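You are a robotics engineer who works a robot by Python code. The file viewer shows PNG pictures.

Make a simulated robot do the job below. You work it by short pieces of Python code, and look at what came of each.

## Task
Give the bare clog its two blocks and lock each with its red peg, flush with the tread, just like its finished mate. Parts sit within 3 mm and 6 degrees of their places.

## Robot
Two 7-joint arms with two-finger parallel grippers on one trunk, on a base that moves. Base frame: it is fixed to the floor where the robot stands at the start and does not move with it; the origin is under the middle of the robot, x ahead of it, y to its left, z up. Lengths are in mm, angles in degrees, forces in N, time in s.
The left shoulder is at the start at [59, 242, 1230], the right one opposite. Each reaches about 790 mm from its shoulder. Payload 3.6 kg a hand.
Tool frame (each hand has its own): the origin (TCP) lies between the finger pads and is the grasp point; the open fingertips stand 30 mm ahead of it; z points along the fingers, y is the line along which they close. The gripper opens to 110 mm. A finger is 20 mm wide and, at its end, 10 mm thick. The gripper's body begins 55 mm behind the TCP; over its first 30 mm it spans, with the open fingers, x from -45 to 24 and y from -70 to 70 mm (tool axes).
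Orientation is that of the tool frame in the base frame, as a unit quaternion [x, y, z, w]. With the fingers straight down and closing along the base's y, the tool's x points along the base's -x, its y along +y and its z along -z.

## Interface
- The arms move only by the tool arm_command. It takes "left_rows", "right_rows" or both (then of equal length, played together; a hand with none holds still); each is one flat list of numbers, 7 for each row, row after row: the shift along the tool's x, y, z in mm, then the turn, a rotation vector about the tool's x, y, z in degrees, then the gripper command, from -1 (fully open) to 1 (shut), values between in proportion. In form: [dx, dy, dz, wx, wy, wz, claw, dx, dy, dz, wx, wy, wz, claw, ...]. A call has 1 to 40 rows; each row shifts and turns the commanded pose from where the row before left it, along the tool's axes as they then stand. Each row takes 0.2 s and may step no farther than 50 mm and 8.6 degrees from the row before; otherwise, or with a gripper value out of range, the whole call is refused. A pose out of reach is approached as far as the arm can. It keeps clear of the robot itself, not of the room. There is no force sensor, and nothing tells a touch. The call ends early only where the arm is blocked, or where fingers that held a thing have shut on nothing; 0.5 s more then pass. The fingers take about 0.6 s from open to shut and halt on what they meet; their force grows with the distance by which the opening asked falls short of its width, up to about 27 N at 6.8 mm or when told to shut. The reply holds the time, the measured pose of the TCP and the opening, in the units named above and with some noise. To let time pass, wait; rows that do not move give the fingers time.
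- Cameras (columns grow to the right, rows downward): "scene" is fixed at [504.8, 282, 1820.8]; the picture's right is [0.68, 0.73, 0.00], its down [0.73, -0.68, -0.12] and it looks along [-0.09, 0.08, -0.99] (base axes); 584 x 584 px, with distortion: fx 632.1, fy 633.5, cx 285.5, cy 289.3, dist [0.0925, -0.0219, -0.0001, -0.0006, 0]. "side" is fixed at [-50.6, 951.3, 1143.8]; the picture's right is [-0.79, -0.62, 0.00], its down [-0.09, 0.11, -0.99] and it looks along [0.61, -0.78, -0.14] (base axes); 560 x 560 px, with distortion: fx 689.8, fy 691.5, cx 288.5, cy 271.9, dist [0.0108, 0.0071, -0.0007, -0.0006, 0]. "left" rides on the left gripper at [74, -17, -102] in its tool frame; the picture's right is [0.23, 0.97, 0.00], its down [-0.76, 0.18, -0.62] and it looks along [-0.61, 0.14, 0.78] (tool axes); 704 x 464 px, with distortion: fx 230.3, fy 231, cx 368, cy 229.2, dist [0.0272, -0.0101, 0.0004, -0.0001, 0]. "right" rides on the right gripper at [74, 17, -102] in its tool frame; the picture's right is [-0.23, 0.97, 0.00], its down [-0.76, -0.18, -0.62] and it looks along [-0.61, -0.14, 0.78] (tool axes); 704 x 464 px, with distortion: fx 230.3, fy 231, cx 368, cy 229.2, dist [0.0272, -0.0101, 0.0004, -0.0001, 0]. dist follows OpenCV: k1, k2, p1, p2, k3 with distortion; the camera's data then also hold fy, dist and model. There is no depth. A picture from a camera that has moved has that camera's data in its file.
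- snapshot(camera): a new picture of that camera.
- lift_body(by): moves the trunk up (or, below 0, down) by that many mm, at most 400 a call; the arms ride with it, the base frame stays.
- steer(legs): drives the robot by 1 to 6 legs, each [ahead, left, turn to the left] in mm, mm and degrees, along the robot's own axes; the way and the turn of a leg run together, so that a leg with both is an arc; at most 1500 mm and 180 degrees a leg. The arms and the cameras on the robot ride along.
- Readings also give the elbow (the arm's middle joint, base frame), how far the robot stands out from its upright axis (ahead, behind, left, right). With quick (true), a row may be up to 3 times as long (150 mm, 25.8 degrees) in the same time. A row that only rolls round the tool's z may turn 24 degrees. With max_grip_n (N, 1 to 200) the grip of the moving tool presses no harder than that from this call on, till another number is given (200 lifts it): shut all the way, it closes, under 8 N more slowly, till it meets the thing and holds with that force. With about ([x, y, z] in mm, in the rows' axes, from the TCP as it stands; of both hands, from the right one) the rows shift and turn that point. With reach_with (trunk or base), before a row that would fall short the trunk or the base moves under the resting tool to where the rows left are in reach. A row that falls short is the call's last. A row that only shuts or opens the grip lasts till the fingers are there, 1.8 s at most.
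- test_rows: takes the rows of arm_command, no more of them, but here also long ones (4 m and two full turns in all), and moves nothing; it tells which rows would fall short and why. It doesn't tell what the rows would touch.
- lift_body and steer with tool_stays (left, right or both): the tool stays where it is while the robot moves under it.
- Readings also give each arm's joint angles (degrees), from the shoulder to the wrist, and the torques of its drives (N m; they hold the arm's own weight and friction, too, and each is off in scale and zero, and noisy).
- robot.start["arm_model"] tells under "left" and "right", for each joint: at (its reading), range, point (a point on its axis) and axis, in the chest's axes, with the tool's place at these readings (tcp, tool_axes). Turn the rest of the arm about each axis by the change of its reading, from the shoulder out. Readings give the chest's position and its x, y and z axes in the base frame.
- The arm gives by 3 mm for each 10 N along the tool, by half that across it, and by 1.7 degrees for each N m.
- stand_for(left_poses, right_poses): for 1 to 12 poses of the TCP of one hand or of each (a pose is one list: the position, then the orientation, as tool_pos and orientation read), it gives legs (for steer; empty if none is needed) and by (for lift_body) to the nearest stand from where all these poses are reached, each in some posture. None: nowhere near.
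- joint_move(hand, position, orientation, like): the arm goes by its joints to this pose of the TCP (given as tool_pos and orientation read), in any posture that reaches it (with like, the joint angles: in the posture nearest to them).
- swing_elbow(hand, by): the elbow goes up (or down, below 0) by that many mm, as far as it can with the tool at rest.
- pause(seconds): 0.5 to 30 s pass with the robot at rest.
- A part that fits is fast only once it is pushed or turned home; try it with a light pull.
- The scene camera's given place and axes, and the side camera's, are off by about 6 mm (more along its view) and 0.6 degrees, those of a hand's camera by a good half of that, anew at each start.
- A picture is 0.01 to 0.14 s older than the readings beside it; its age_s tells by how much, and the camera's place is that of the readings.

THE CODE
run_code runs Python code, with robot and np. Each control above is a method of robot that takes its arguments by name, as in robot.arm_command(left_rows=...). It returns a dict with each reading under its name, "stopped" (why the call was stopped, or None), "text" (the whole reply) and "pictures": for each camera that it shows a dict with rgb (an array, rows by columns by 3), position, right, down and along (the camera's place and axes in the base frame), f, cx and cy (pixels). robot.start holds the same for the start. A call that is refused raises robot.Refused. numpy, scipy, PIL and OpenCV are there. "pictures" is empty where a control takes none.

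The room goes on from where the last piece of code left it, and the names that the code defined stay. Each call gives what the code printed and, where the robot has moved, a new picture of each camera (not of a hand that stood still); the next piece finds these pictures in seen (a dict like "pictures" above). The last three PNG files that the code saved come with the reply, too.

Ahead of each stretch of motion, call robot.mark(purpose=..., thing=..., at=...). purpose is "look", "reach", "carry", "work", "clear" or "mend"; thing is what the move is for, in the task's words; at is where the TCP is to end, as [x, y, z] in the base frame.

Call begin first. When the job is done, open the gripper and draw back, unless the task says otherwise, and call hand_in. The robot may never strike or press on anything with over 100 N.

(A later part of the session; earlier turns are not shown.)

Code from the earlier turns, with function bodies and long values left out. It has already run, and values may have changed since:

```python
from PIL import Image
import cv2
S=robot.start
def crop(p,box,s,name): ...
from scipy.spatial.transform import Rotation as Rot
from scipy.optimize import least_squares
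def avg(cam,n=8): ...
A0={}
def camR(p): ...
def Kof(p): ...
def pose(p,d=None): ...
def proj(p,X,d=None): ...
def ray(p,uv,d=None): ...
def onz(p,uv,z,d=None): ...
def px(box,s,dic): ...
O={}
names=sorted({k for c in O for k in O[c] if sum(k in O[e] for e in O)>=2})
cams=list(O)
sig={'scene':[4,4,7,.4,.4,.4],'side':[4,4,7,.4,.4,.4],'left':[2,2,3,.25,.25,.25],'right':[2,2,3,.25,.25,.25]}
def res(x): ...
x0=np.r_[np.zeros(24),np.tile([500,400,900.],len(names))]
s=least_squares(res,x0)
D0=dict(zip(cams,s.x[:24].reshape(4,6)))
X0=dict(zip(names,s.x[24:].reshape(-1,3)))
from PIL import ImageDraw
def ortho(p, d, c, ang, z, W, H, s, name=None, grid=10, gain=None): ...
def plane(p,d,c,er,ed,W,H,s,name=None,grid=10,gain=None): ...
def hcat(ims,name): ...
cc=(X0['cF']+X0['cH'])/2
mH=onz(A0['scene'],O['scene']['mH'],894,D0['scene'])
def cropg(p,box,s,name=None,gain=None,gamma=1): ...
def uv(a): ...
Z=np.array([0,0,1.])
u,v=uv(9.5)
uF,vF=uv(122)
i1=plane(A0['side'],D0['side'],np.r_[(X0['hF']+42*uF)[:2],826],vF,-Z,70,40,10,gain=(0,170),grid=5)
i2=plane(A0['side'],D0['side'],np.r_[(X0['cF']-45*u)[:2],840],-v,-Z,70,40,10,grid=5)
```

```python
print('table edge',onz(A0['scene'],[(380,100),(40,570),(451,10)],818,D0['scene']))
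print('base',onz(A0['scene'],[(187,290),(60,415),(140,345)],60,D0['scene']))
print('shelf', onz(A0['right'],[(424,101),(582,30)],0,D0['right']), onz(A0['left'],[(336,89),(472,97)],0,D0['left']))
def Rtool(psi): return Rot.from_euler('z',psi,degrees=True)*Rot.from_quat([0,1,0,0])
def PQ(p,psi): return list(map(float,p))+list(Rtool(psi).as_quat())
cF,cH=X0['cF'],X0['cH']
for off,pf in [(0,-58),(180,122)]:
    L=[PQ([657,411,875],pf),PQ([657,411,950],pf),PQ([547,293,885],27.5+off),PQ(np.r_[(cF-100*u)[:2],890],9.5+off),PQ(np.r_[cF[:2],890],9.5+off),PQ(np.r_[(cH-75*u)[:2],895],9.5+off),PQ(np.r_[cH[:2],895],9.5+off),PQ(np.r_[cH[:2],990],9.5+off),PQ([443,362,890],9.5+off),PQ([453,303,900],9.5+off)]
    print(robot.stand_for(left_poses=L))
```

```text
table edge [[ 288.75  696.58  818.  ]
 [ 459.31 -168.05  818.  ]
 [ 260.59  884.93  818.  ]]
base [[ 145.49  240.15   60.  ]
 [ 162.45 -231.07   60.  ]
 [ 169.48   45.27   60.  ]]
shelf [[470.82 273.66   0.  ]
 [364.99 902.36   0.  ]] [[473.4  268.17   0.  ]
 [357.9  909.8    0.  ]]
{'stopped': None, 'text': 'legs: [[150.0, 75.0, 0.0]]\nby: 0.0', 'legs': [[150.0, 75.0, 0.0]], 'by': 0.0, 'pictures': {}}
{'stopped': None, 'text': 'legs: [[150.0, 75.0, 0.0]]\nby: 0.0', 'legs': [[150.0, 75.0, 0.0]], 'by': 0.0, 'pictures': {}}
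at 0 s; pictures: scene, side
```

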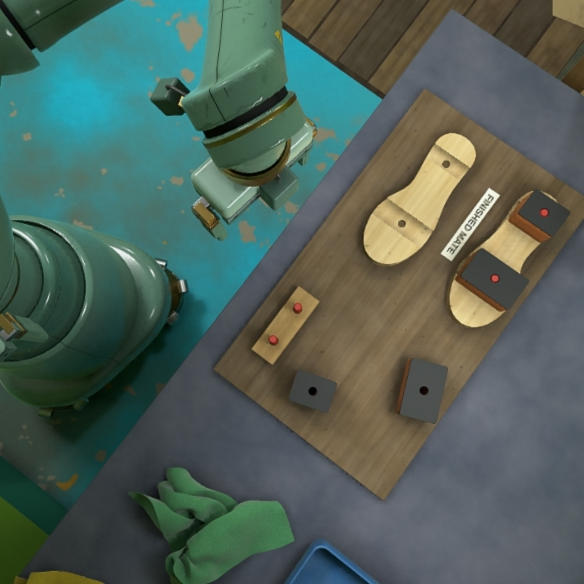

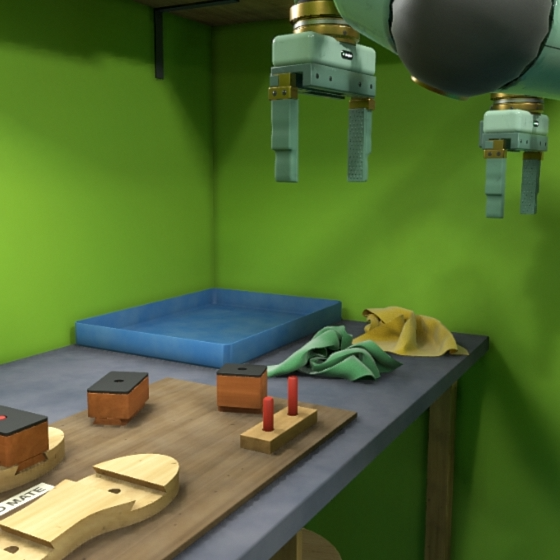

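```python
AM=S['arm_model']['left']; q0=np.array(AM['at']); rng=np.array(AM['range'])
def fk(q):
    R=np.eye(3); t=np.zeros(3); pts=[]
    for i in range(7):
        p=np.array(AM['point'][i]); a=np.array(AM['axis'][i]); a/=np.linalg.norm(a)
        pts.append(R@p+t)
        Ri=Rot.from_rotvec(a*np.radians(q[i]-q0[i])).as_matrix()
        t=t+R@(p-Ri@p); R=R@Ri
    return R@np.array(AM['tcp'])+t, R@np.array(AM['tool_axes']).T, np.array(pts)
CR=np.array(S['chest axes']).T; CP=np.array(S['chest position'])
def ik(p,R,qs,base):
    def r(q):
        t,Rm,_=fk(q)
        return np.r_[CR@t+CP+base-p,5*np.degrees((Rot.from_matrix(CR@Rm)*R.inv()).as_rotvec()),0.03*(q-qs)]
    s=least_squares(r,np.clip(qs,rng[:,0]+.01,rng[:,1]-.01),bounds=(rng[:,0],rng[:,1])); return s.x,np.linalg.norm(s.fun[:6])
base=np.array([120,60,0])
for off,pf in [(0,-58),(180,122),(-180,-58)]:
    print(off); q=q0.copy(); pp=np.array(S['left_tool_pos'])+base; ps_=0
    for p,psi in [([657,411,875],pf),(np.r_[(cF-100*u)[:2],890],9.5+off),(np.r_[cF[:2],890],9.5+off),([547,293,885],27.5+off),(np.r_[(cH-75*u)[:2],895],9.5+off),(np.r_[cH[:2],895],9.5+off),([453,303,900],9.5+off)]:
        for f in np.linspace(0,1,8)[1:]:
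            q,e=ik(pp+(np.array(p)-pp)*f,Rtool(ps_+(psi-ps_)*f),q,base)
        pp=np.array(p,float);ps_=psi
        print(pp,psi,q.round(0),round(e,1),CR@fk(q)[2][3]+CP+base)
```

```text
0
[657. 411. 875.] -58 [  51.   38.  -41.   73.   91. -115.   -1.] 0.0 [ 375.62  479.22 1062.22]
[359.9  556.04 890.  ] 9.5 [ 15. 108. -58. 121.  92. -47.  47.] 0.0 [ 182.96  606.42 1303.67]
[458.53 572.54 890.  ] 9.5 [ 20.  90. -42. 104. 103. -74.  46.] 0.0 [ 205.07  613.8  1213.87]
[547. 293. 885.] 27.5 [  49.   45.  -57.  108.   98. -117.  119.] 0.0 [ 350.61  505.59 1064.73]
[364.98 676.35 895.  ] 9.5 [ 31. 105. -70.  97. 116. -53.  13.] 0.0 [ 164.93  610.3  1283.71]
[438.95 688.72 895.  ] 9.5 [ 35.  92. -59.  83. 116. -70.  18.] 0.0 [ 197.42  614.73 1226.58]
[453. 303. 900.] 9.5 [  48.   59.  -66.  130.   96. -110.  111.] 0.0 [ 311.15  555.24 1101.15]
180
[657. 411. 875.] 122 [  86.   46. -105.   73.  112.  -79.  172.] 0.1 [ 409.34  508.2  1179.46]
[359.9  556.04 890.  ] 189.5 [-37. 136. -36. 121. 143.  -0. 172.] 0.1 [ 340.89  531.72 1368.05]
[458.53 572.54 890.  ] 189.5 [-44. 137. -22. 104. 159. -18. 172.] 0.0 [ 366.9   521.81 1350.08]
[547. 293. 885.] 207.5 [-59. 147.   4. 124. 164.  25. 172.] 137.3 [ 430.28  470.07 1311.65]
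[364.98 676.35 895.  ] 189.5 [-26. 122. -43.  97. 160. -26. 154.] 0.0 [ 275.29  578.02 1342.29]
[438.95 688.72 895.  ] 189.5 [-40. 122. -25.  83. 164. -36. 161.] 0.0 [ 310.58  572.47 1317.21]
[453. 303. 900.] 189.5 [-50. 147.  -4. 131. 164.  10. 170.] 95.0 [ 411.36  473.53 1350.93]
-180
[657. 411. 875.] -58 [  51.   38.  -41.   73.   91. -115.   -1.] 0.0 [ 375.62  479.22 1062.22]
[359.9  556.04 890.  ] -170.5 [  11.  109.  -55.  121.   92.  -45. -134.] 0.0 [ 188.74  605.08 1308.46]
[458.53 572.54 890.  ] -170.5 [  16.   90.  -38.  104.  103.  -74. -134.] 0.0 [ 204.92  613.8  1213.73]
[547. 293. 885.] -152.5 [  47.   44.  -55.  108.   98. -119.  -61.] 0.0 [ 348.18  502.92 1059.03]
[364.98 676.35 895.  ] -170.5 [  28.  105.  -68.   97.  117.  -52. -168.] 0.0 [ 167.57  609.94 1286.32]
[438.95 688.72 895.  ] -170.5 [  32.   93.  -57.   83.  116.  -70. -162.] 0.0 [ 197.71  614.72 1227.25]
[453. 303. 900.] -170.5 [  47.   58.  -64.  130.   97. -112.  -69.] 0.0 [ 309.05  554.17 1096.96]
at 0 s; pictures: none, as the robot has not moved
```

```python
robot.mark(purpose='reach',thing='front block',at=[440,428,1164])
r=robot.steer(legs=[[95,35,0]])
print(r['text'])
last=r
V=[('start',A0['left'],S)]
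p,_=avg('left',4); V.append(('steer',p,r))
def Rm(r): return Rot.from_quat(r['left_orientation'])
for n,p,q in V: print(n,Rm(q).inv().apply(p['position']-np.array(q['left_tool_pos'])),(Rm(q).inv()*Rot.from_matrix(camR(p))).as_rotvec(degrees=True))
```

```text
t: 1.6
left_tool_pos: [440.1, 429.2, 1162.7]
left_orientation: [-0.001, 1.0, -0.001, -0.001]
left_finger_gap: 110.0
left_joint angles: [87.0, 81.7, -54.5, 121.4, 164.0, -148.7, 102.8]
left_joint torques: [7.11, 1.67, 5.53, -1.29, -0.05, 0.13, -0.04]
left_elbow: [226.2, 582.6, 1237.4]
right_tool_pos: [376.4, 87.3, 1117.3]
right_orientation: [0.0, 1.0, -0.001, -0.001]
right_finger_gap: 110.2
right_joint angles: [113.9, 2.5, -88.4, 114.1, -104.9, 102.6, -100.9]
right_joint torques: [11.32, 1.88, 6.96, -1.91, 0.0, 0.01, 0.06]
right_elbow: [452.2, -190.8, 1323.1]
trunk travel left (down, up): [-345.0, 418.0]
robot x, y, heading: [92.1, 35.0, -0.0]
stands out: [430.0, 310.0, 617.0, 300.0]
chest position: [136.1, 37.0, 1231.4]
chest axes: [[0.9938, 0.0, -0.1111], [0.0, 1.0, -0.0007], [0.1111, 0.0007, 0.9938]]
start [  72.73  -17.06 -101.27] [-32.64 -25.74  73.85]
steer [  73.24  -17.96 -102.72] [-32.53 -25.85  73.88]
at 2 s; pictures: scene, right, left, side
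```

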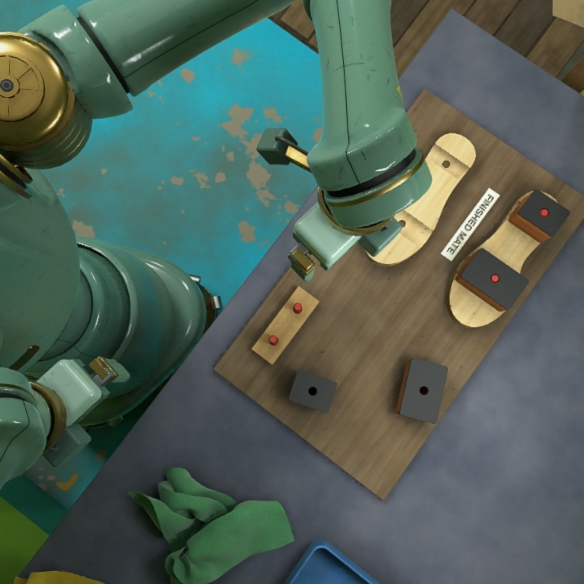

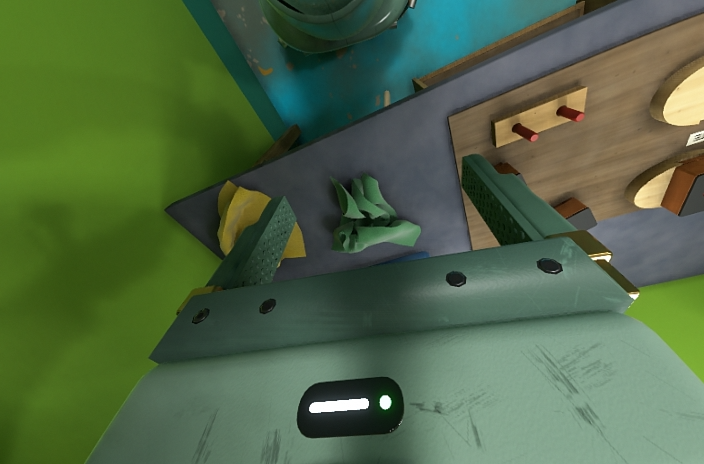

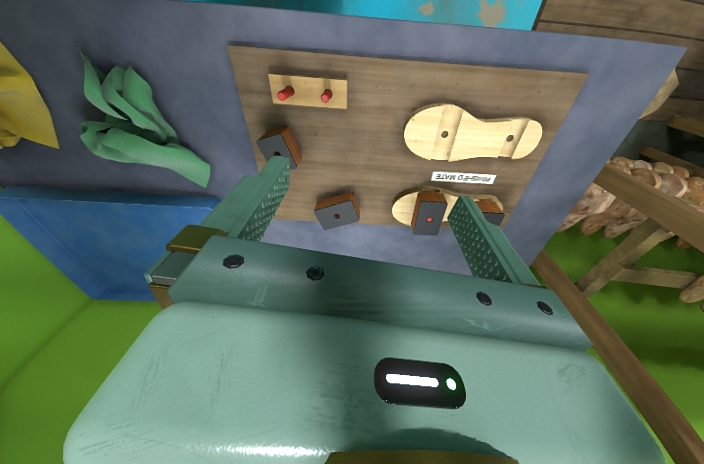

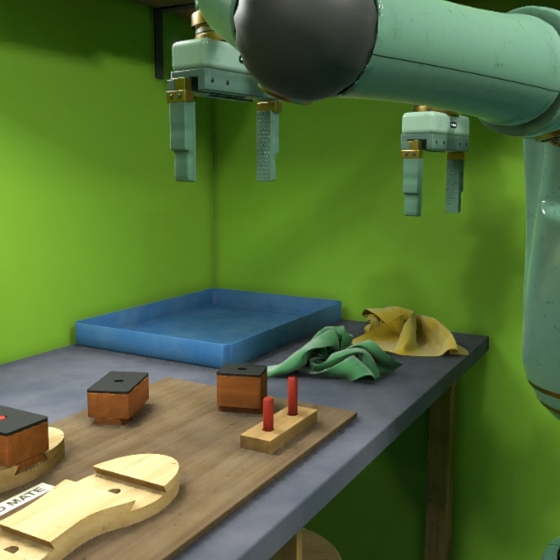

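```python
from scipy.interpolate import PchipInterpolator
cmd={'p':np.array([440.1,428.5,1163.4]),'R':Rot.from_quat([-0.001,1,-0.001,-0.0005]),'psi':0.1,'gap':110.}
TILT=Rot.identity()
def claw(g): return float(np.clip(1-g/55.,-1,1))
def plan(wps,step=40,rstep=7.5,ease=True,nmin=1):
    # wps: list of (pos,psi,gap); a smooth curve through them
    K=np.array([np.r_[cmd['p'],cmd['psi'],cmd['gap']]]+[np.r_[w[0],w[1],w[2]] for w in wps],float)
    d=np.diff(K,axis=0); L=np.maximum(np.maximum(np.linalg.norm(d[:,:3],axis=1)/step,abs(d[:,3])/rstep),1e-3)
    T=np.r_[0,np.cumsum(L)]; f=PchipInterpolator(T,K)
    tt=np.linspace(0,T[-1],400); Q=f(tt); d=np.diff(Q,axis=0)
    sl=np.r_[0,np.cumsum(np.maximum(np.maximum(np.linalg.norm(d[:,:3],axis=1)/step,abs(d[:,3])/rstep),1e-9))]
    n=max(nmin,int(np.ceil(sl[-1]+(1.0 if ease and sl[-1]>1 else 0))))
    w=np.ones(n)
    if ease and n>2: w[0]=w[-1]=.5
    Q=f(np.interp(np.cumsum(w)/w.sum()*sl[-1],sl,tt))
    rows=[];p=cmd['p'].copy();R=cmd['R']
    for q in Q:
        R2=Rtool(q[3])*TILT
        rows+=list(R.inv().apply(q[:3]-p))+list((R.inv()*R2).as_rotvec(degrees=True))+[claw(q[4])]
        p=q[:3];R=R2
    return [float(x) for x in rows],dict(p=p.copy(),R=R,psi=Q[-1][3],gap=Q[-1][4])
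def show(r):
    R=Rm(r); e=(R*cmd['R'].inv()).as_rotvec(degrees=True)
    print('t',r['t'],'stopped',r['stopped'],'cmd',cmd['p'],'read',r['left_tool_pos'],'rot err',e,'gap',r['left_finger_gap'])
    print('  q',r['left_joint angles'],'tau',r['left_joint torques'],'chest',r['chest position'])
def go(wps,step=40,rstep=7.5,ease=True,nmin=1,**kw):
    global last
    rows,new=plan(wps,step,rstep,ease,nmin)
    last=robot.arm_command(left_rows=rows,**kw); cmd.update(new); show(last)
    if last['stopped']: print(last['text'])
    return last
VIEWS={}
def view(name,n=4):
    d={c:avg(c,n)[0] for c in ['left','scene','side']}; d['r']=last; d['cmd']=dict(cmd); VIEWS[name]=d
    print('  cam in cmd frame',cmd['R'].inv().apply(d['left']['position']-cmd['p']),(cmd['R'].inv()*Rot.from_matrix(camR(d['left']))).as_rotvec(degrees=True))
    return d
VIEWS['start']={**A0,'r':S}
view('steer')
rows,new=plan([([657,411,945],-58,86)])
print(len(rows)/7, robot.test_rows(left_rows=rows)['text'])
```

```text
cam in cmd frame [  73.14  -17.26 -102.09] [-32.49 -25.81  73.89]
9.0 every row is in reach
at 2 s; pictures: scene, side
```

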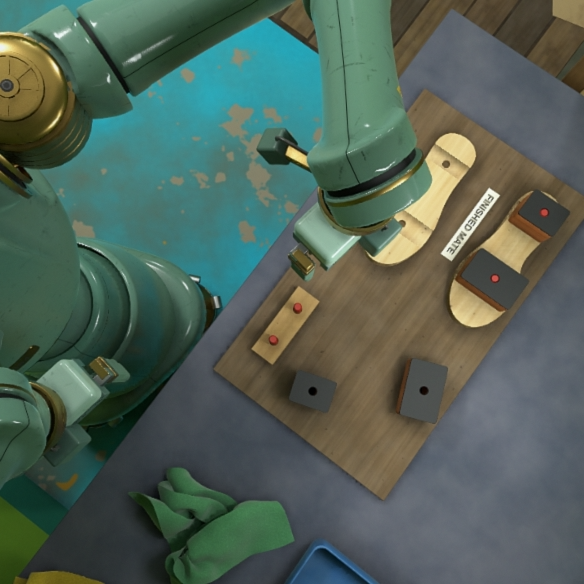

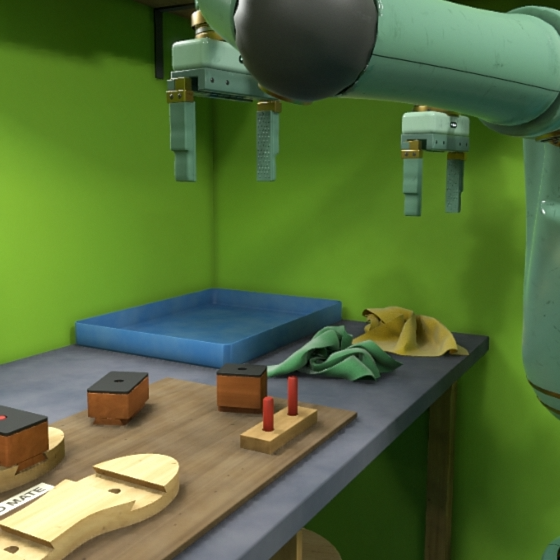

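```python
robot.mark(purpose='reach',thing='front block',at=[657,411,935])
go([([657,411,935],-58,86)])
d=view('overF')
cropg(d['left'],(200,40,520,290),4,'a.png')
cropg(d['side'],(40,240,240,440),5,'b.png')
```

```text
t 4.5 stopped None cmd [657. 411. 935.] read [655.2, 408.8, 936.1] rot err [-0.16 -0.04  0.  ] gap 86.8
  q [59.2, 38.8, -40.0, 69.1, 98.1, -124.4, 0.0] tau [14.94, 4.12, 4.75, 3.04, -0.02, -0.04, 0.03] chest [135.2, 35.9, 1230.8]
  cam in cmd frame [  72.64  -18.87 -104.2 ] [-32.52 -25.86  73.77]
at 5 s; pictures: scene, left, side, a.png, b.png
```

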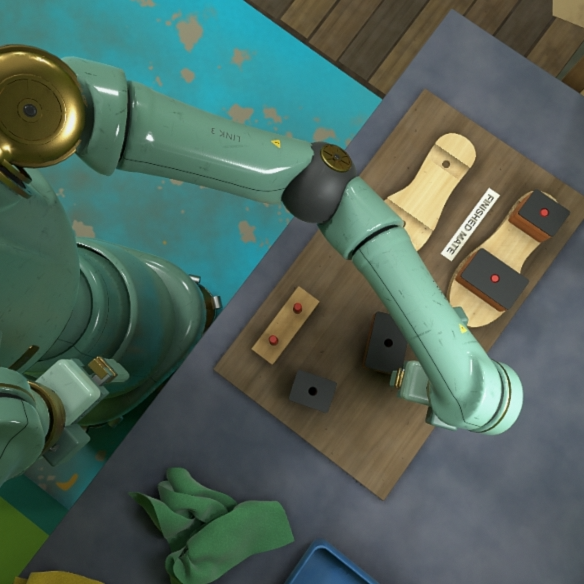

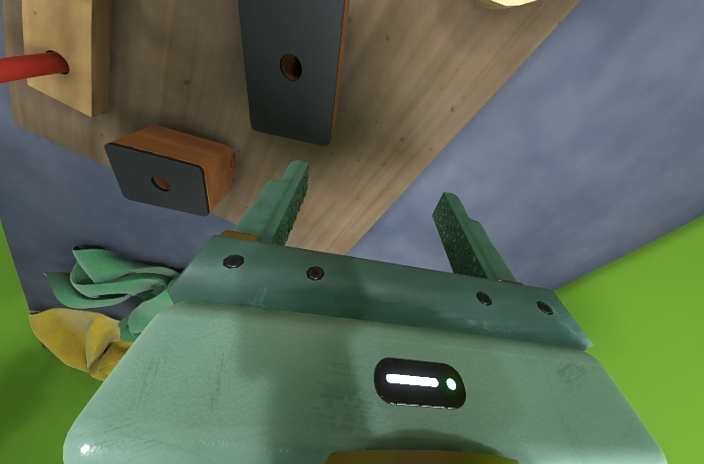

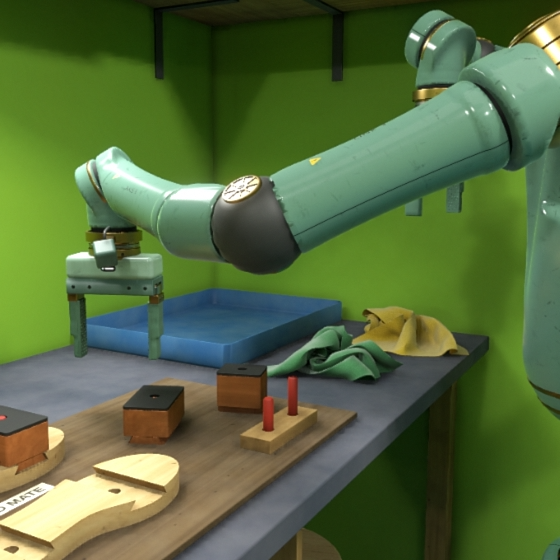

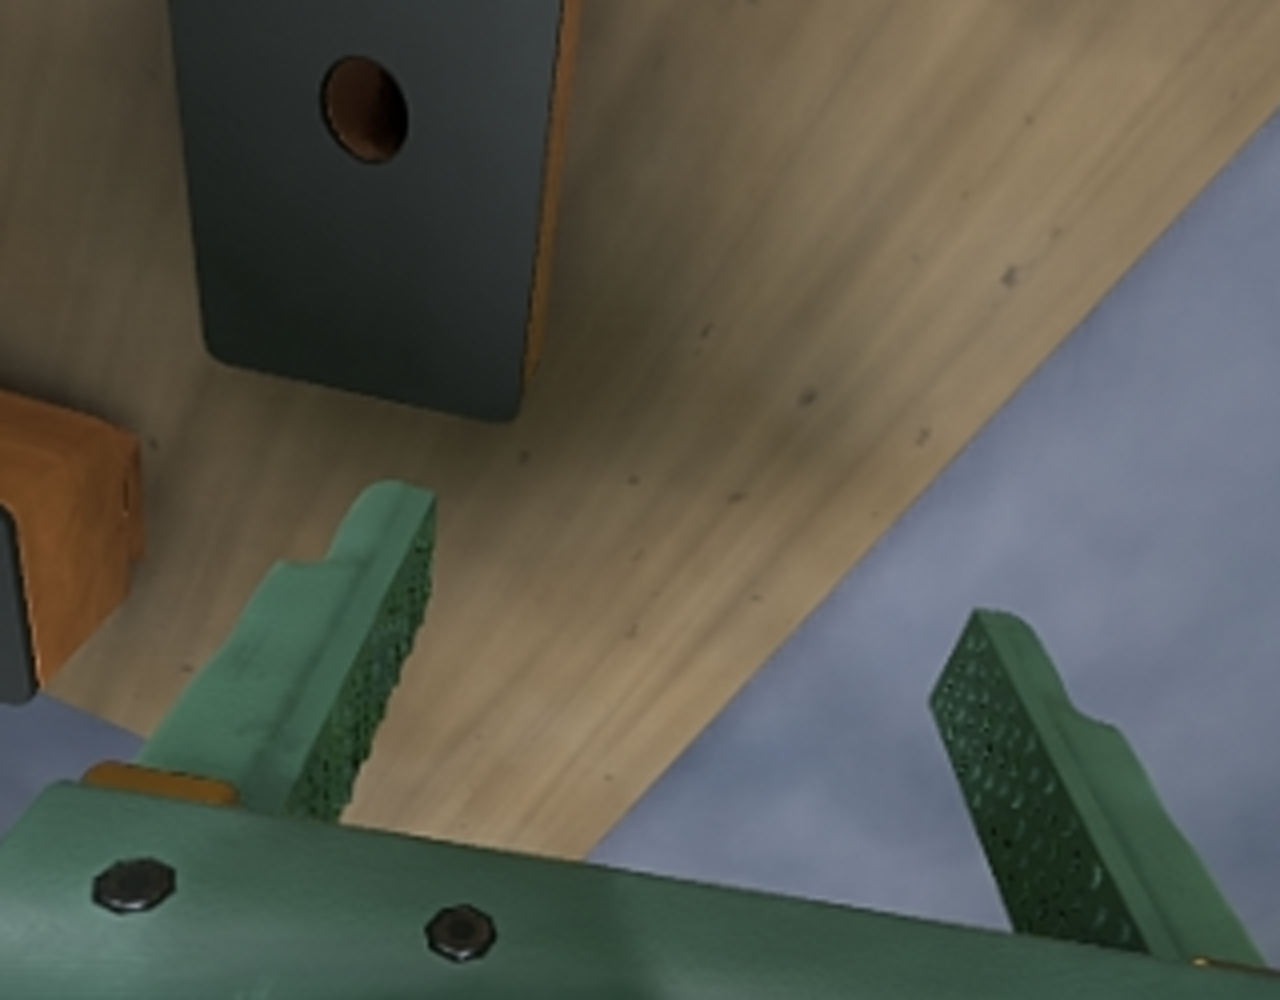

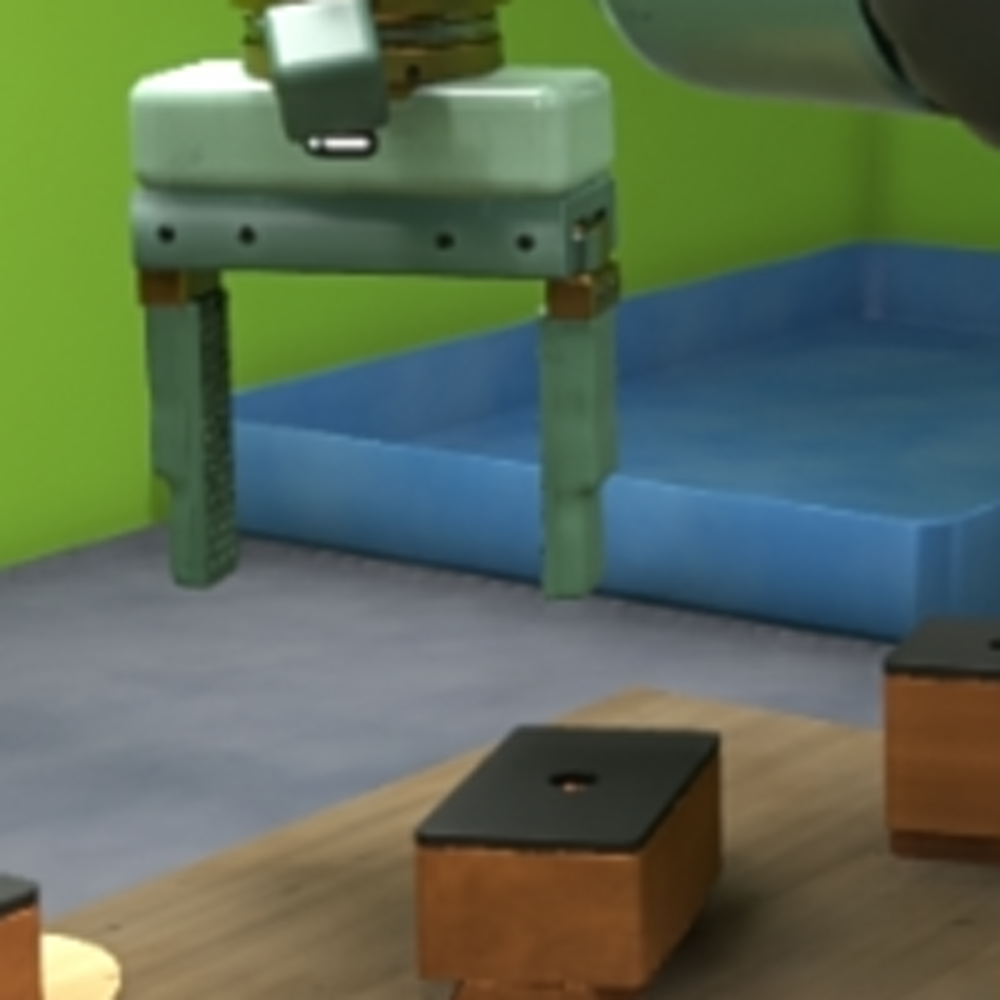

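```python
d2={c:avg(c,4)[0] for c in ['scene','side','left']}
for c in d2: print(c,np.abs(d2[c]['f32']-d[c]['f32']).max(), np.abs(d2[c]['f32']-d[c]['f32']).mean())
print(onz(d['scene'],(388,342.5),871,D0['scene']), onz(d['left'],(200+365/4-.5,40+109/4-.5),871,D0['left']), onz(d['side'],(40+573/5-.5,240+782/5-.5),871,D0['side']))
print('heel',onz(d['left'],(161,183),880,D0['left']),X0['hH'])
c=onz(d['scene'],(388,342.5),871,D0['scene'])
hcat([ortho(d['scene'],D0['scene'],c,-52,871,120,120,6),ortho(d['left'],D0['left'],c,-52,871,120,120,6)],'a.png')
df=np.abs(d['scene']['f32']-A0['scene']['f32']).clip(0,85)*3
Image.fromarray(df.astype(np.uint8)).resize((1168,1168)).save('b.png')
```

```text
scene 2.5 0.42365965
side 2.75 0.43374628
left 11.0 3.9622831
[573.4  422.59 871.  ] [576.63 420.8  871.  ] [571.59 424.73 871.  ]
heel [549.11 289.27 880.  ] [546.81 293.5  880.06]
at 5 s; pictures: a.png, b.png
```

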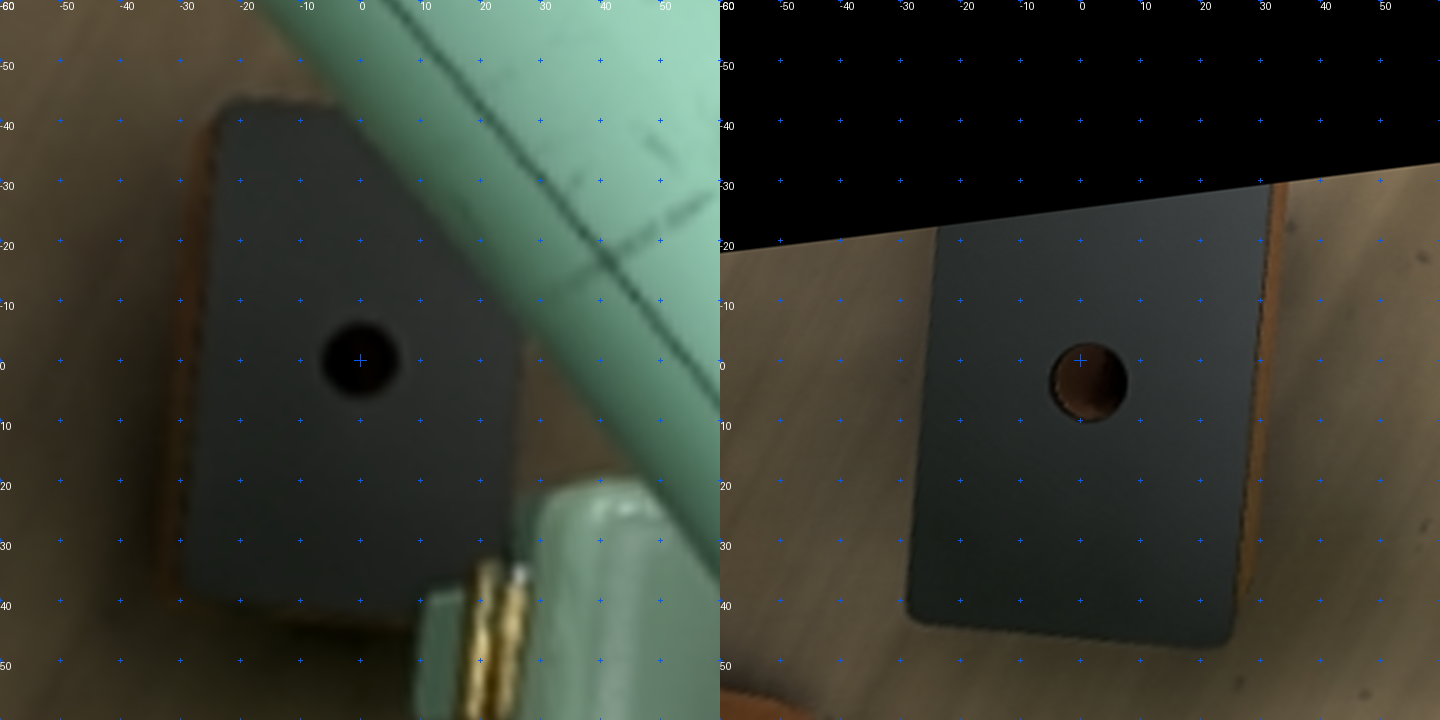

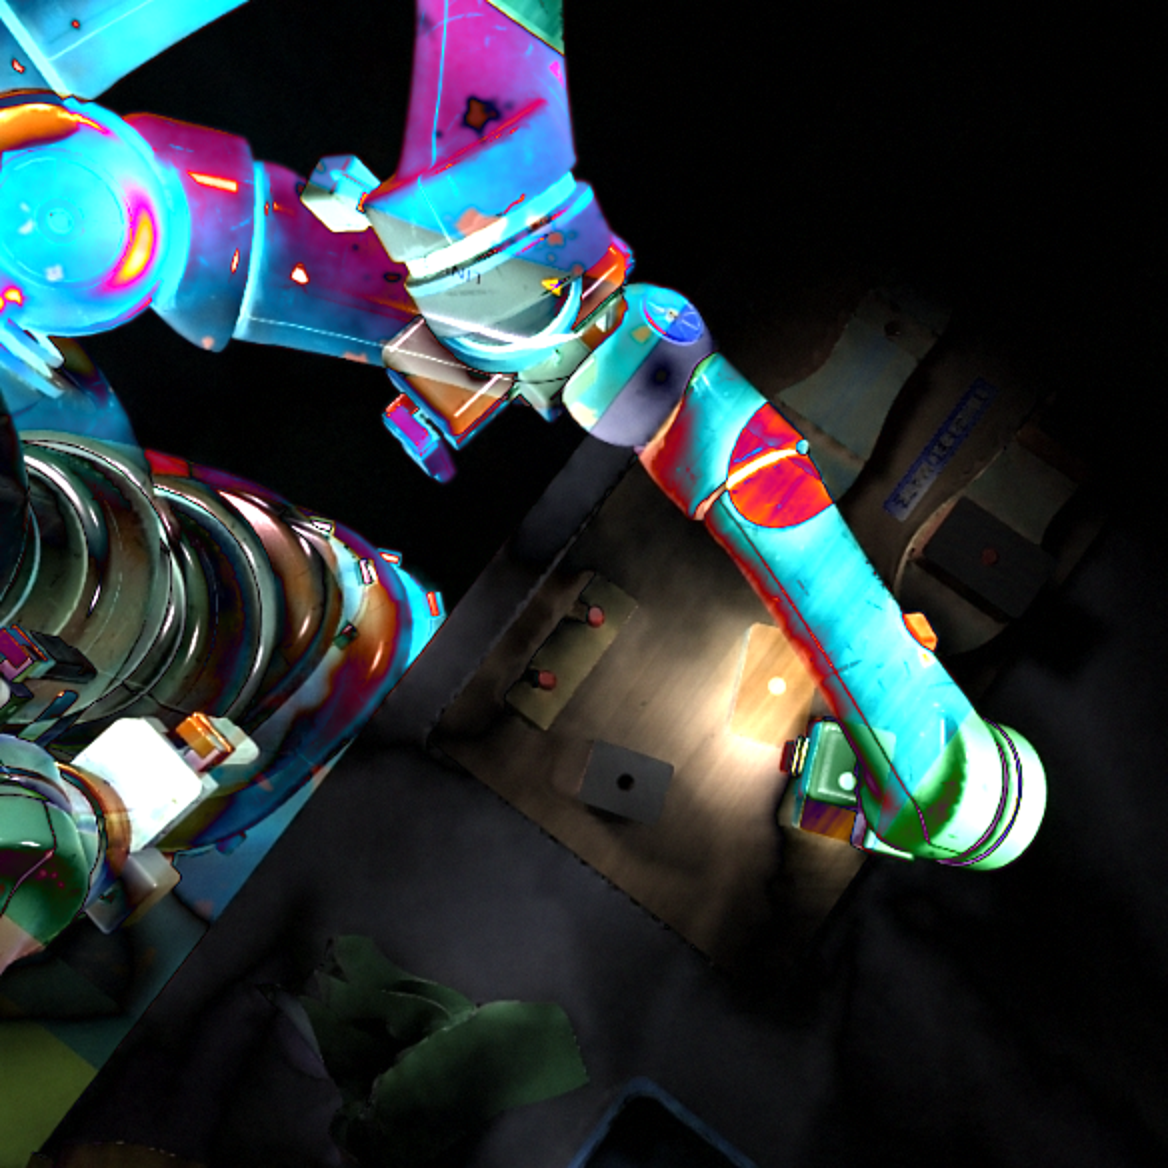

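```python
from scipy.interpolate import CubicSpline
from scipy.ndimage import map_coordinates, gaussian_filter1d
import time
# outline of the sole from the scene picture (frame: front hole, u across, v toward the heel)
im=np.array(ortho(A0['scene'],D0['scene'],cF+45*v,9.5,848,280,120,4,grid=0)).astype(float)
m=((im[...,0]>150)&(im[...,0]-im[...,2]>40)).astype(np.uint8)
cs,_=cv2.findContours(m,cv2.RETR_EXTERNAL,cv2.CHAIN_APPROX_NONE); ct=max(cs,key=len)[:,0,:]/4.
ct=np.c_[ct[:,1]-60,ct[:,0]-140+45]; ct=gaussian_filter1d(ct,10,axis=0,mode='wrap')
if np.sum(ct[:,0]*np.roll(ct[:,1],-1)-ct[:,1]*np.roll(ct[:,0],-1))<0: ct=ct[::-1]
sl=np.r_[0,np.cumsum(np.linalg.norm(np.diff(ct,axis=0),axis=1))]
NO=200; NK=32
OUT=np.c_[[np.interp(np.arange(NO)/NO*sl[-1],sl,ct[:,k]) for k in (0,1)]].T
OT=np.roll(OUT,-1,0)-np.roll(OUT,1,0); OT/=np.linalg.norm(OT,axis=1)[:,None]; ON=np.c_[OT[:,1],-OT[:,0]]
OB=CubicSpline(np.arange(NK+1),np.r_[np.eye(NK),np.eye(NK)[:1]],bc_type='periodic')(np.arange(NO)/NO*NK)
PR={}; PV={}
def par(n,mean,sg,init=None):
    mean=np.array(mean,float); PR[n]=(mean,np.ones(len(mean))*sg); PV[n]=np.array(mean if init is None else init,float)
par('scene',np.zeros(6),[4,4,8,.4,.4,.4],D0['scene']);par('side',np.zeros(6),[4,4,8,.4,.4,.4],D0['side']);par('left',np.zeros(6),[2,2,4,.3,.3,.3],D0['left'])
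par('clog',[cF[0],cF[1],9.55],10); par('z0',[826],10); par('out',np.zeros(NK),1.5)
par('cd',[22,14,118,34,26,6.2],1.5) # top, floor, hole pitch, groove widths, hole radius
par('Fd',[84,54,45,6.5],1.5); par('Hd',[60,46,54,6.5],1.5); par('bd',[3,8],1)
par('F0',[657.15,411.16,-58],10);par('F1',[573.6,422.4,-56.6],10);par('H0',[546.8,293.5,27.5],10)
par('mF',[611.66,598.05,9.6],10);par('mH',[591.57,715.5,9.6],10)
par('rack',[448.5,332.7,9.7,40,120,15.3],3)
lc=onz(A0['scene'],(340+652/5-.5,110+572/5-.5),826,D0['scene']); par('label',[lc[0],lc[1],9.6,20,128,0.3],[5,5,3,3,5,.3])
par('pA',[443.4,362.5],5);par('pB',[453.5,303.1],5);par('pd',[5.5,53.5,62.8],1)
MT=np.array([73.8,-17.0,-102.1]); MR=Rot.from_rotvec([-32.55,-25.82,73.84],degrees=True)
STATE={}
def addview(n,state,use=('left','scene','side')):
    d=VIEWS[n]; r=d['r']; R1=Rm(r); R2=Rot.from_matrix(camR(d['left']))*MR.inv()
    R=Rot.concatenate([R1,R2]).mean(); p=(np.array(r['left_tool_pos'])+d['left']['position']-R.apply(MT))/2
    d['T']=(R.as_matrix(),p); STATE[n]=dict(state,use=use); par('v_'+n,np.zeros(6),[.5,.5,.5,.08,.08,.08])
def rv(w): return cv2.Rodrigues(np.radians(np.array(w,float)))[0]
def toolpose(P,n):
    R,p=VIEWS[n]['T']; e=P['v_'+n]; return rv(e[3:])@R,p+e[:3]
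MRm=MR.as_matrix(); FIX={c:(camR(A0[c]),A0[c]['position']) for c in ('scene','side')}
def campose(P,n,c):
    if c=='left':
        R,p=toolpose(P,n); t=p+R@MT; R=R@MRm
    else: R,t=FIX[c]
    d=P[c]; return R@rv(d[3:]),t+R@d[:3]
def pj(c,Rt,X):
    p=A0[c]; q=(X-Rt[1])@Rt[0]; x=q[:,0]/q[:,2]; y=q[:,1]/q[:,2]
    k1,k2,p1,p2,k3=p['dist']; r2=x*x+y*y; g=1+k1*r2+k2*r2*r2
    o=np.stack([p['f']*(x*g+2*p1*x*y+p2*(r2+2*x*x))+p['cx'],p['fy']*(y*g+p1*(r2+2*y*y)+2*p2*x*y)+p['cy']],1)
    o[(q[:,2]<5)|(r2>4.5)]=-999; return o
def cam(n,c):
    p=dict(VIEWS[n][c]); R,t=campose(PV,n,c); p.update(position=t,right=R[:,0],down=R[:,1],along=R[:,2]); return p
def Rz(a): return rv([0,0,a])
def seg(a,b,n):
    a=np.array(a,float);b=np.array(b,float); return a+np.linspace(0,1,n)[:,None]*(b-a),np.tile((b-a)/np.linalg.norm(b-a),(n,1))
def circ(c,r,n):
    a=np.arange(n)*2*np.pi/n; return np.array(c)+r*np.c_[np.cos(a),np.sin(a),0*a],np.c_[-np.sin(a),np.cos(a),0*a]
def rect(L,W,z,m,n1,n2):
    return [seg([-L/2+m,s*W/2,z],[L/2-m,s*W/2,z],n1) for s in (-1,1)]+[seg([s*L/2,-W/2+m,z],[s*L/2,W/2-m,z],n2) for s in (-1,1)]
def objpose(P,n,key):
    x=P[key]; z0=P['z0'][0]
    if key.startswith('hand'):
        R,p=toolpose(P,n); F=np.diag([-1.,1,-1]); return R@F@rv(x[3:6]),p+R@F@x[:3]
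    if key.startswith('free'): return Rz(x[5])@rv([x[3],x[4],0]),x[:3]
    if key[0]=='p': return np.eye(3),np.array([x[0],x[1],z0])
    return Rz(x[2]),np.array([x[0],x[1],z0+(P['cd'][1] if key[0]=='m' else 0)])
def objedges(P,kind,key,cl):
    # cl: camera in the object's frame; gives points, tangents, use flags
    E=[];ok=[]
    if kind in 'FH':
        L,W,H,r=P[kind+'d']; tt,tn=P['bd']; n1,n2=(12,7) if kind=='F' else (9,6)
        face=[-cl[1]-W/2,cl[1]-W/2,-cl[0]-L/2,cl[0]-L/2]; dist=np.linalg.norm(cl)
        E+=rect(L,W,H,6,n1,n2); ok+=[f<0 for f in face]
        E+=rect(L,W,H-tt,6,n1,n2); ok+=[f>.09*dist for f in face]
        E+=rect(L,W,tn,10,n1,n2)[:2]; ok+=[f>.09*dist for f in face[:2]]
        E+=[circ([0,0,H],r,12)]; ok+=[True]
        for sx in (-1,1):
            for sy in (-1,1):
                c=np.array([sx*(L/2-3),sy*(W/2-3)]); w=cl[:2]-c; w=np.array([-w[1],w[0]])/np.linalg.norm(w)
                if w@[sx,sy]<0: w=-w
                c=c+3*w; E+=[seg([*c,tn+5],[*c,H-6],5)]; ok+=[(w[0]*sx>0.05 and w[1]*sy>0.05) and np.hypot(*cl[:2])>.3*dist]
    elif kind=='clog':
        T,Fl,pitch,w1,w2,r=P['cd']; o=OUT+ON*(OB@P['out'])[:,None]; t3=np.c_[OT,np.zeros(NO)]
        g=np.minimum(abs(o[:,1])-w1/2,abs(o[:,1]-pitch)-w2/2); fc=np.sum((cl[:2]-o)*ON,1)/np.linalg.norm(cl)
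        E+=[(np.c_[o,np.full(NO,T)],t3),(np.c_[o,np.full(NO,Fl)],t3)]; ok+=[g>3,g<-2]
        for s in (-1,1): E+=[seg([-38,s*w1/2,T],[38,s*w1/2,T],16),seg([-27,pitch+s*w2/2,T],[27,pitch+s*w2/2,T],12)]; ok+=[True,True]
        E+=[circ([0,0,Fl],r,12),circ([0,pitch,Fl],r,12)]; ok+=[True,True]
    elif kind in('rack','label'):
        x=P[key]; E+=rect(x[3],x[4],x[5],4,5 if kind=='rack' else 3,14); ok+=[True]*4
    elif kind in('pegA','pegB'):
        r=P['pd'][0]; H=P['pd'][1 if kind=='pegA' else 2]; dd=np.hypot(*cl[:2]); a0=np.arctan2(cl[1],cl[0]); da=np.arccos(min(1,r/dd))
        for s in (-1,1):
            c=r*np.array([np.cos(a0+s*da),np.sin(a0+s*da)]); E+=[seg([*c,6],[*c,H-5],12)]; ok+=[dd>.25*np.linalg.norm(cl)]
    return np.concatenate([e[0] for e in E]),np.concatenate([e[1] for e in E]),np.concatenate([np.broadcast_to(k,len(e[0])) for e,k in zip(E,ok)])
CM=np.zeros((600,240),np.uint8); cv2.fillPoly(CM,[np.round((OUT-.6*ON+[60,100])*2).astype(np.int32)],1)
def inside(P,n,X):
    o=np.zeros(len(X),bool)
    for kind,key in STATE[n].items():
        if kind in('use','label'): continue
        R,t=objpose(P,n,key); x=(X-t)@R
        if kind in 'FH':
            L,W,H,r=P[kind+'d']; o|=(abs(x[:,0])<L/2-.3)&(abs(x[:,1])<W/2-.3)&(abs(x[:,0])+abs(x[:,1])<(L+W)/2-3)&(x[:,2]<H-.2)&(x[:,2]>np.where(abs(x[:,1])<W/2-7,0,P['bd'][1]))
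        elif kind=='rack': k=P[key]; o|=(abs(x[:,0])<k[3]/2-.3)&(abs(x[:,1])<k[4]/2-.3)&(x[:,2]<k[5]-.2)
        elif kind=='clog':
            T,Fl,pitch,w1,w2,r=P['cd']; i=np.clip(((x[:,1]+100)*2).round().astype(int),0,599); j=np.clip(((x[:,0]+60)*2).round().astype(int),0,239)
            g=np.minimum(abs(x[:,1])-w1/2,abs(x[:,1]-pitch)-w2/2); o|=(CM[i,j]>0)&(x[:,2]<np.where(g<(T-x[:,2])*.5,Fl,T)-.2)
        else: o|=(np.hypot(x[:,0],x[:,1])<P['pd'][0]-.4)&(x[:,2]>0)&(x[:,2]<P['pd'][1 if kind=='pegA' else 2])
    R,t=toolpose(P,n); x=(X-t)@R; g=VIEWS[n]['r']['left_finger_gap']/2
    o|=(abs(x[:,0])<13)&(abs(x[:,1])>g-.5)&(abs(x[:,1])<g+np.where(x[:,2]<5,21,15))&(x[:,2]<33)&(x[:,2]>-60)
    o|=(abs(x[:,0])<25)&(abs(x[:,1])<72)&(x[:,2]<-53)&(x[:,2]>-110)
    return o
def green(p):
    a=cv2.GaussianBlur(p['f32'],(0,0),.8); m=(a[...,1]>a[...,0]*1.13+7)&(a[...,1]>a[...,2]*1.03)
    return cv2.dilate(m.astype(np.uint8),np.ones((7,7),np.uint8))
def measure(n,c,rad=3):
    p=VIEWS[n][c]; img=p['f32']; Rt=campose(PV,n,c); gm=green(p); out=[]
    for kind,key in STATE[n].items():
        if kind=='use': continue
        R,t=objpose(PV,n,key); x,tn,ok=objedges(PV,kind,key,(Rt[1]-t)@R); X=x@R.T+t
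        a=pj(c,Rt,X); b=pj(c,Rt,X+.2*tn@R.T); ok=ok&(a[:,0]>5)&(a[:,1]>5)&(a[:,0]<img.shape[1]-6)&(a[:,1]<img.shape[0]-6)
        I=np.where(ok)[0]
        if not len(I): continue
        w=Rt[1]-X[I]; dist=np.linalg.norm(w,axis=1); w/=dist[:,None]; ss=np.r_[np.arange(.8,80,1.2),np.arange(80,520,4)]
        Y=X[I][:,None]+np.minimum(ss[None,:],dist[:,None]-5)[...,None]*w[:,None]
        vis=~inside(PV,n,Y.reshape(-1,3)).reshape(len(I),-1).any(1)
        if c!='left': vis&=gm[a[I,1].round().astype(int),a[I,0].round().astype(int)]==0
        I=I[vis]
        if not len(I): continue
        T=b[I]-a[I]; T/=np.linalg.norm(T,axis=1)[:,None]; N=np.c_[-T[:,1],T[:,0]]
        s=np.arange(-rad-1.5,rad+1.51,.25); G=a[I][:,None,None]+s[None,:,None,None]*N[:,None,None]+np.array([-1.2,-.4,.4,1.2])[None,None,:,None]*T[:,None,None]
        pr=np.stack([map_coordinates(img[...,k],[G[...,1],G[...,0]],order=1,mode='nearest').mean(2) for k in range(3)],-1)
        g=np.linalg.norm(gaussian_filter1d(pr,2.4,axis=1,order=1,mode='nearest'),axis=2)*4
        pk=np.zeros_like(g,bool); pk[:,1:-1]=(g[:,1:-1]>=g[:,:-2])&(g[:,1:-1]>g[:,2:]); pk&=abs(s)<=rad
        sc=g*pk*np.exp(-.5*(s/(rad*.7))**2); j=np.clip(sc.argmax(1),1,len(s)-2); i=np.arange(len(I))
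        den=g[i,j-1]-2*g[i,j]+g[i,j+1]; off=s[j]+.25*.5*(g[i,j-1]-g[i,j+1])/np.minimum(den,-1e-6)
        k=(sc.max(1)>0)&(g[i,j]>7)
        if k.any(): out.append((n,c,kind,key,I[k],(a[I]+off[:,None]*N)[k],N[k],np.minimum(1,g[i,j]/25)[k]))
    return out
def mres(P,m):
    n,c,kind,key,I,U,N,w=m; Rt=campose(P,n,c); R,t=objpose(P,n,key); x=objedges(P,kind,key,(Rt[1]-t)@R)[0][I]
    return np.sum((pj(c,Rt,x@R.T+t)-U)*N,1)
DEP={'F':['Fd','bd','cd'],'H':['Hd','bd','cd'],'clog':['cd','out'],'rack':[],'label':[],'pegA':['pd'],'pegB':['pd']}
MS={}
def fit(views,free=None,rads=(3,2,1.5),iters=3,spx=.6,verbose=True):
    global COV,IDX
    free=list(PV) if free is None else free; IDX={};k=0
    for f in free: IDX[f]=np.arange(k,k+len(PV[f])); k+=len(PV[f])
    for rad in rads:
        M=[]
        for n in views:
            for c in STATE[n]['use']: MS[n,c]=measure(n,c,rad); M+=MS[n,c]
        for it in range(iters):
            H=np.zeros((k,k)); g=np.zeros(k)
            for f in free: H[IDX[f],IDX[f]]+=1/PR[f][1]**2; g[IDX[f]]+=(PV[f]-PR[f][0])/PR[f][1]**2
            for m in M:
                r=mres(PV,m); deps=[m[1],m[3],'z0']+DEP[m[2]]+(['v_'+m[0]] if m[1]=='left' or m[3].startswith('hand') else []); J=[];ix=[]
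                for f in deps:
                    if f not in IDX: continue
                    for i in range(len(PV[f])):
                        PV[f][i]+=.01; J.append((mres(PV,m)-r)/.01); PV[f][i]-=.01; ix.append(IDX[f][i])
                if not J: continue
                J=np.array(J).T; w=m[7]/spx**2/(1+(r/(rad*.3))**2); H[np.ix_(ix,ix)]+=J.T@(J*w[:,None]); g[ix]+=J.T@(w*r)
            dx=-np.linalg.solve(H,g)
            for f in free: PV[f]+=dx[IDX[f]]
    COV=np.linalg.inv(H)
    if verbose:
        for n in views: print(n,{c:(sum(len(m[4]) for m in MS[n,c]),round(float(np.median(abs(np.concatenate([mres(PV,m) for m in MS[n,c]]+[[0]])))),2)) for c in STATE[n]['use']})
        for f in free:
            if f!='out': print(f,PV[f],'+-',np.sqrt(np.diag(COV))[IDX[f]])
def overlay(n,c,box,s,name=None,gamma=.8):
    im=cropg(VIEWS[n][c],box,s,gamma=gamma); dr=ImageDraw.Draw(im)
    for m in MS.get((n,c),[]):
        r=mres(PV,m)
        for U,N,e in zip(m[5],m[6],r):
            a=(U-box[:2]+.5)*s; b=a+N*e*s; dr.line([*a,*b],fill=(255,0,0)); dr.ellipse([b[0]-1.2,b[1]-1.2,b[0]+1.2,b[1]+1.2],fill=(0,255,255) if abs(e)<.6 else (255,0,255))
    if name: im.save(name)
    return im
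B=dict(clog='clog',rack='rack',label='label',pegA='pA',pegB='pB',H='H0')
addview('start',dict(B,F='F0')); addview('steer',dict(B,F='F0'),('left',)); addview('overF',dict(B,F='F1'))
t0=time.time(); fit(['start','steer','overF'],rads=(7,5,3,2,1.5)); print(time.time()-t0)
overlay('overF','left',(0,0,400,240),4,'a.png');overlay('steer','left',(240,60,560,250),5,'b.png');overlay('start','side',(0,350,340,560),4,'c.png')
```

```text
start {'left': (407, 0.11), 'scene': (415, 0.07), 'side': (380, 0.09)}
steer {'left': (454, 0.1)}
overF {'left': (123, 0.12), 'scene': (293, 0.07), 'side': (372, 0.1)}
scene [ 0.22  1.08 12.41  0.49 -0.11  0.78] +- [2.56 2.48 2.68 0.15 0.15 0.15]
side [ 0.98  2.57 -8.51 -0.14 -0.16 -0.29] +- [2.35 2.26 2.2  0.06 0.14 0.06]
left [-3.43  0.48 -4.89 -0.54  0.07  0.05] +- [0.9  1.45 1.93 0.1  0.11 0.13]
clog [459.75 570.34   9.45] +- [1.1  1.01 0.17]
z0 [828.81] +- [2.3]
cd [ 21.9   12.87 118.41  33.96  25.83   5.9 ] +- [0.31 0.32 0.28 0.2  0.22 0.1 ]
Fd [83.98 53.55 44.86  6.28] +- [0.35 0.23 0.35 0.1 ]
Hd [59.61 45.85 54.82  6.11] +- [0.25 0.25 0.38 0.12]
bd [3.45 9.1 ] +- [0.16 0.38]
F0 [658.22 408.34 -58.35] +- [0.91 0.91 0.31]
F1 [574.08 420.13 -56.97] +- [0.86 0.85 0.3 ]
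H0 [546.99 291.04  27.66] +- [0.75 0.74 0.33]
mF [611.66 598.05   9.6 ] +- [10. 10. 10.]
mH [591.57 715.5    9.6 ] +- [10. 10. 10.]
rack [448.84 330.49   9.45  40.04 120.24  15.41] +- [0.8  0.76 0.19 0.16 0.36 0.38]
label [534.09 649.95   9.48  20.64 131.08   0.22] +- [1.24 1.16 0.22 0.21 0.54 0.27]
pA [443.74 360.27] +- [0.86 0.81]
pB [453.71 300.75] +- [0.8  0.73]
pd [ 6.02 53.5  62.8 ] +- [0.06 1.   1.  ]
v_start [ 0.1  -0.05  0.01  0.   -0.01 -0.02] +- [0.42 0.42 0.4  0.06 0.07 0.06]
v_steer [ 0.23  0.05  0.4   0.03 -0.07  0.01] +- [0.41 0.41 0.37 0.06 0.07 0.06]
v_overF [-0.34  0.15 -0.33  0.03  0.03  0.01] +- [0.48 0.48 0.45 0.07 0.07 0.07]
8.570861577987671
at 5 s; pictures: a.png, b.png, c.png
```

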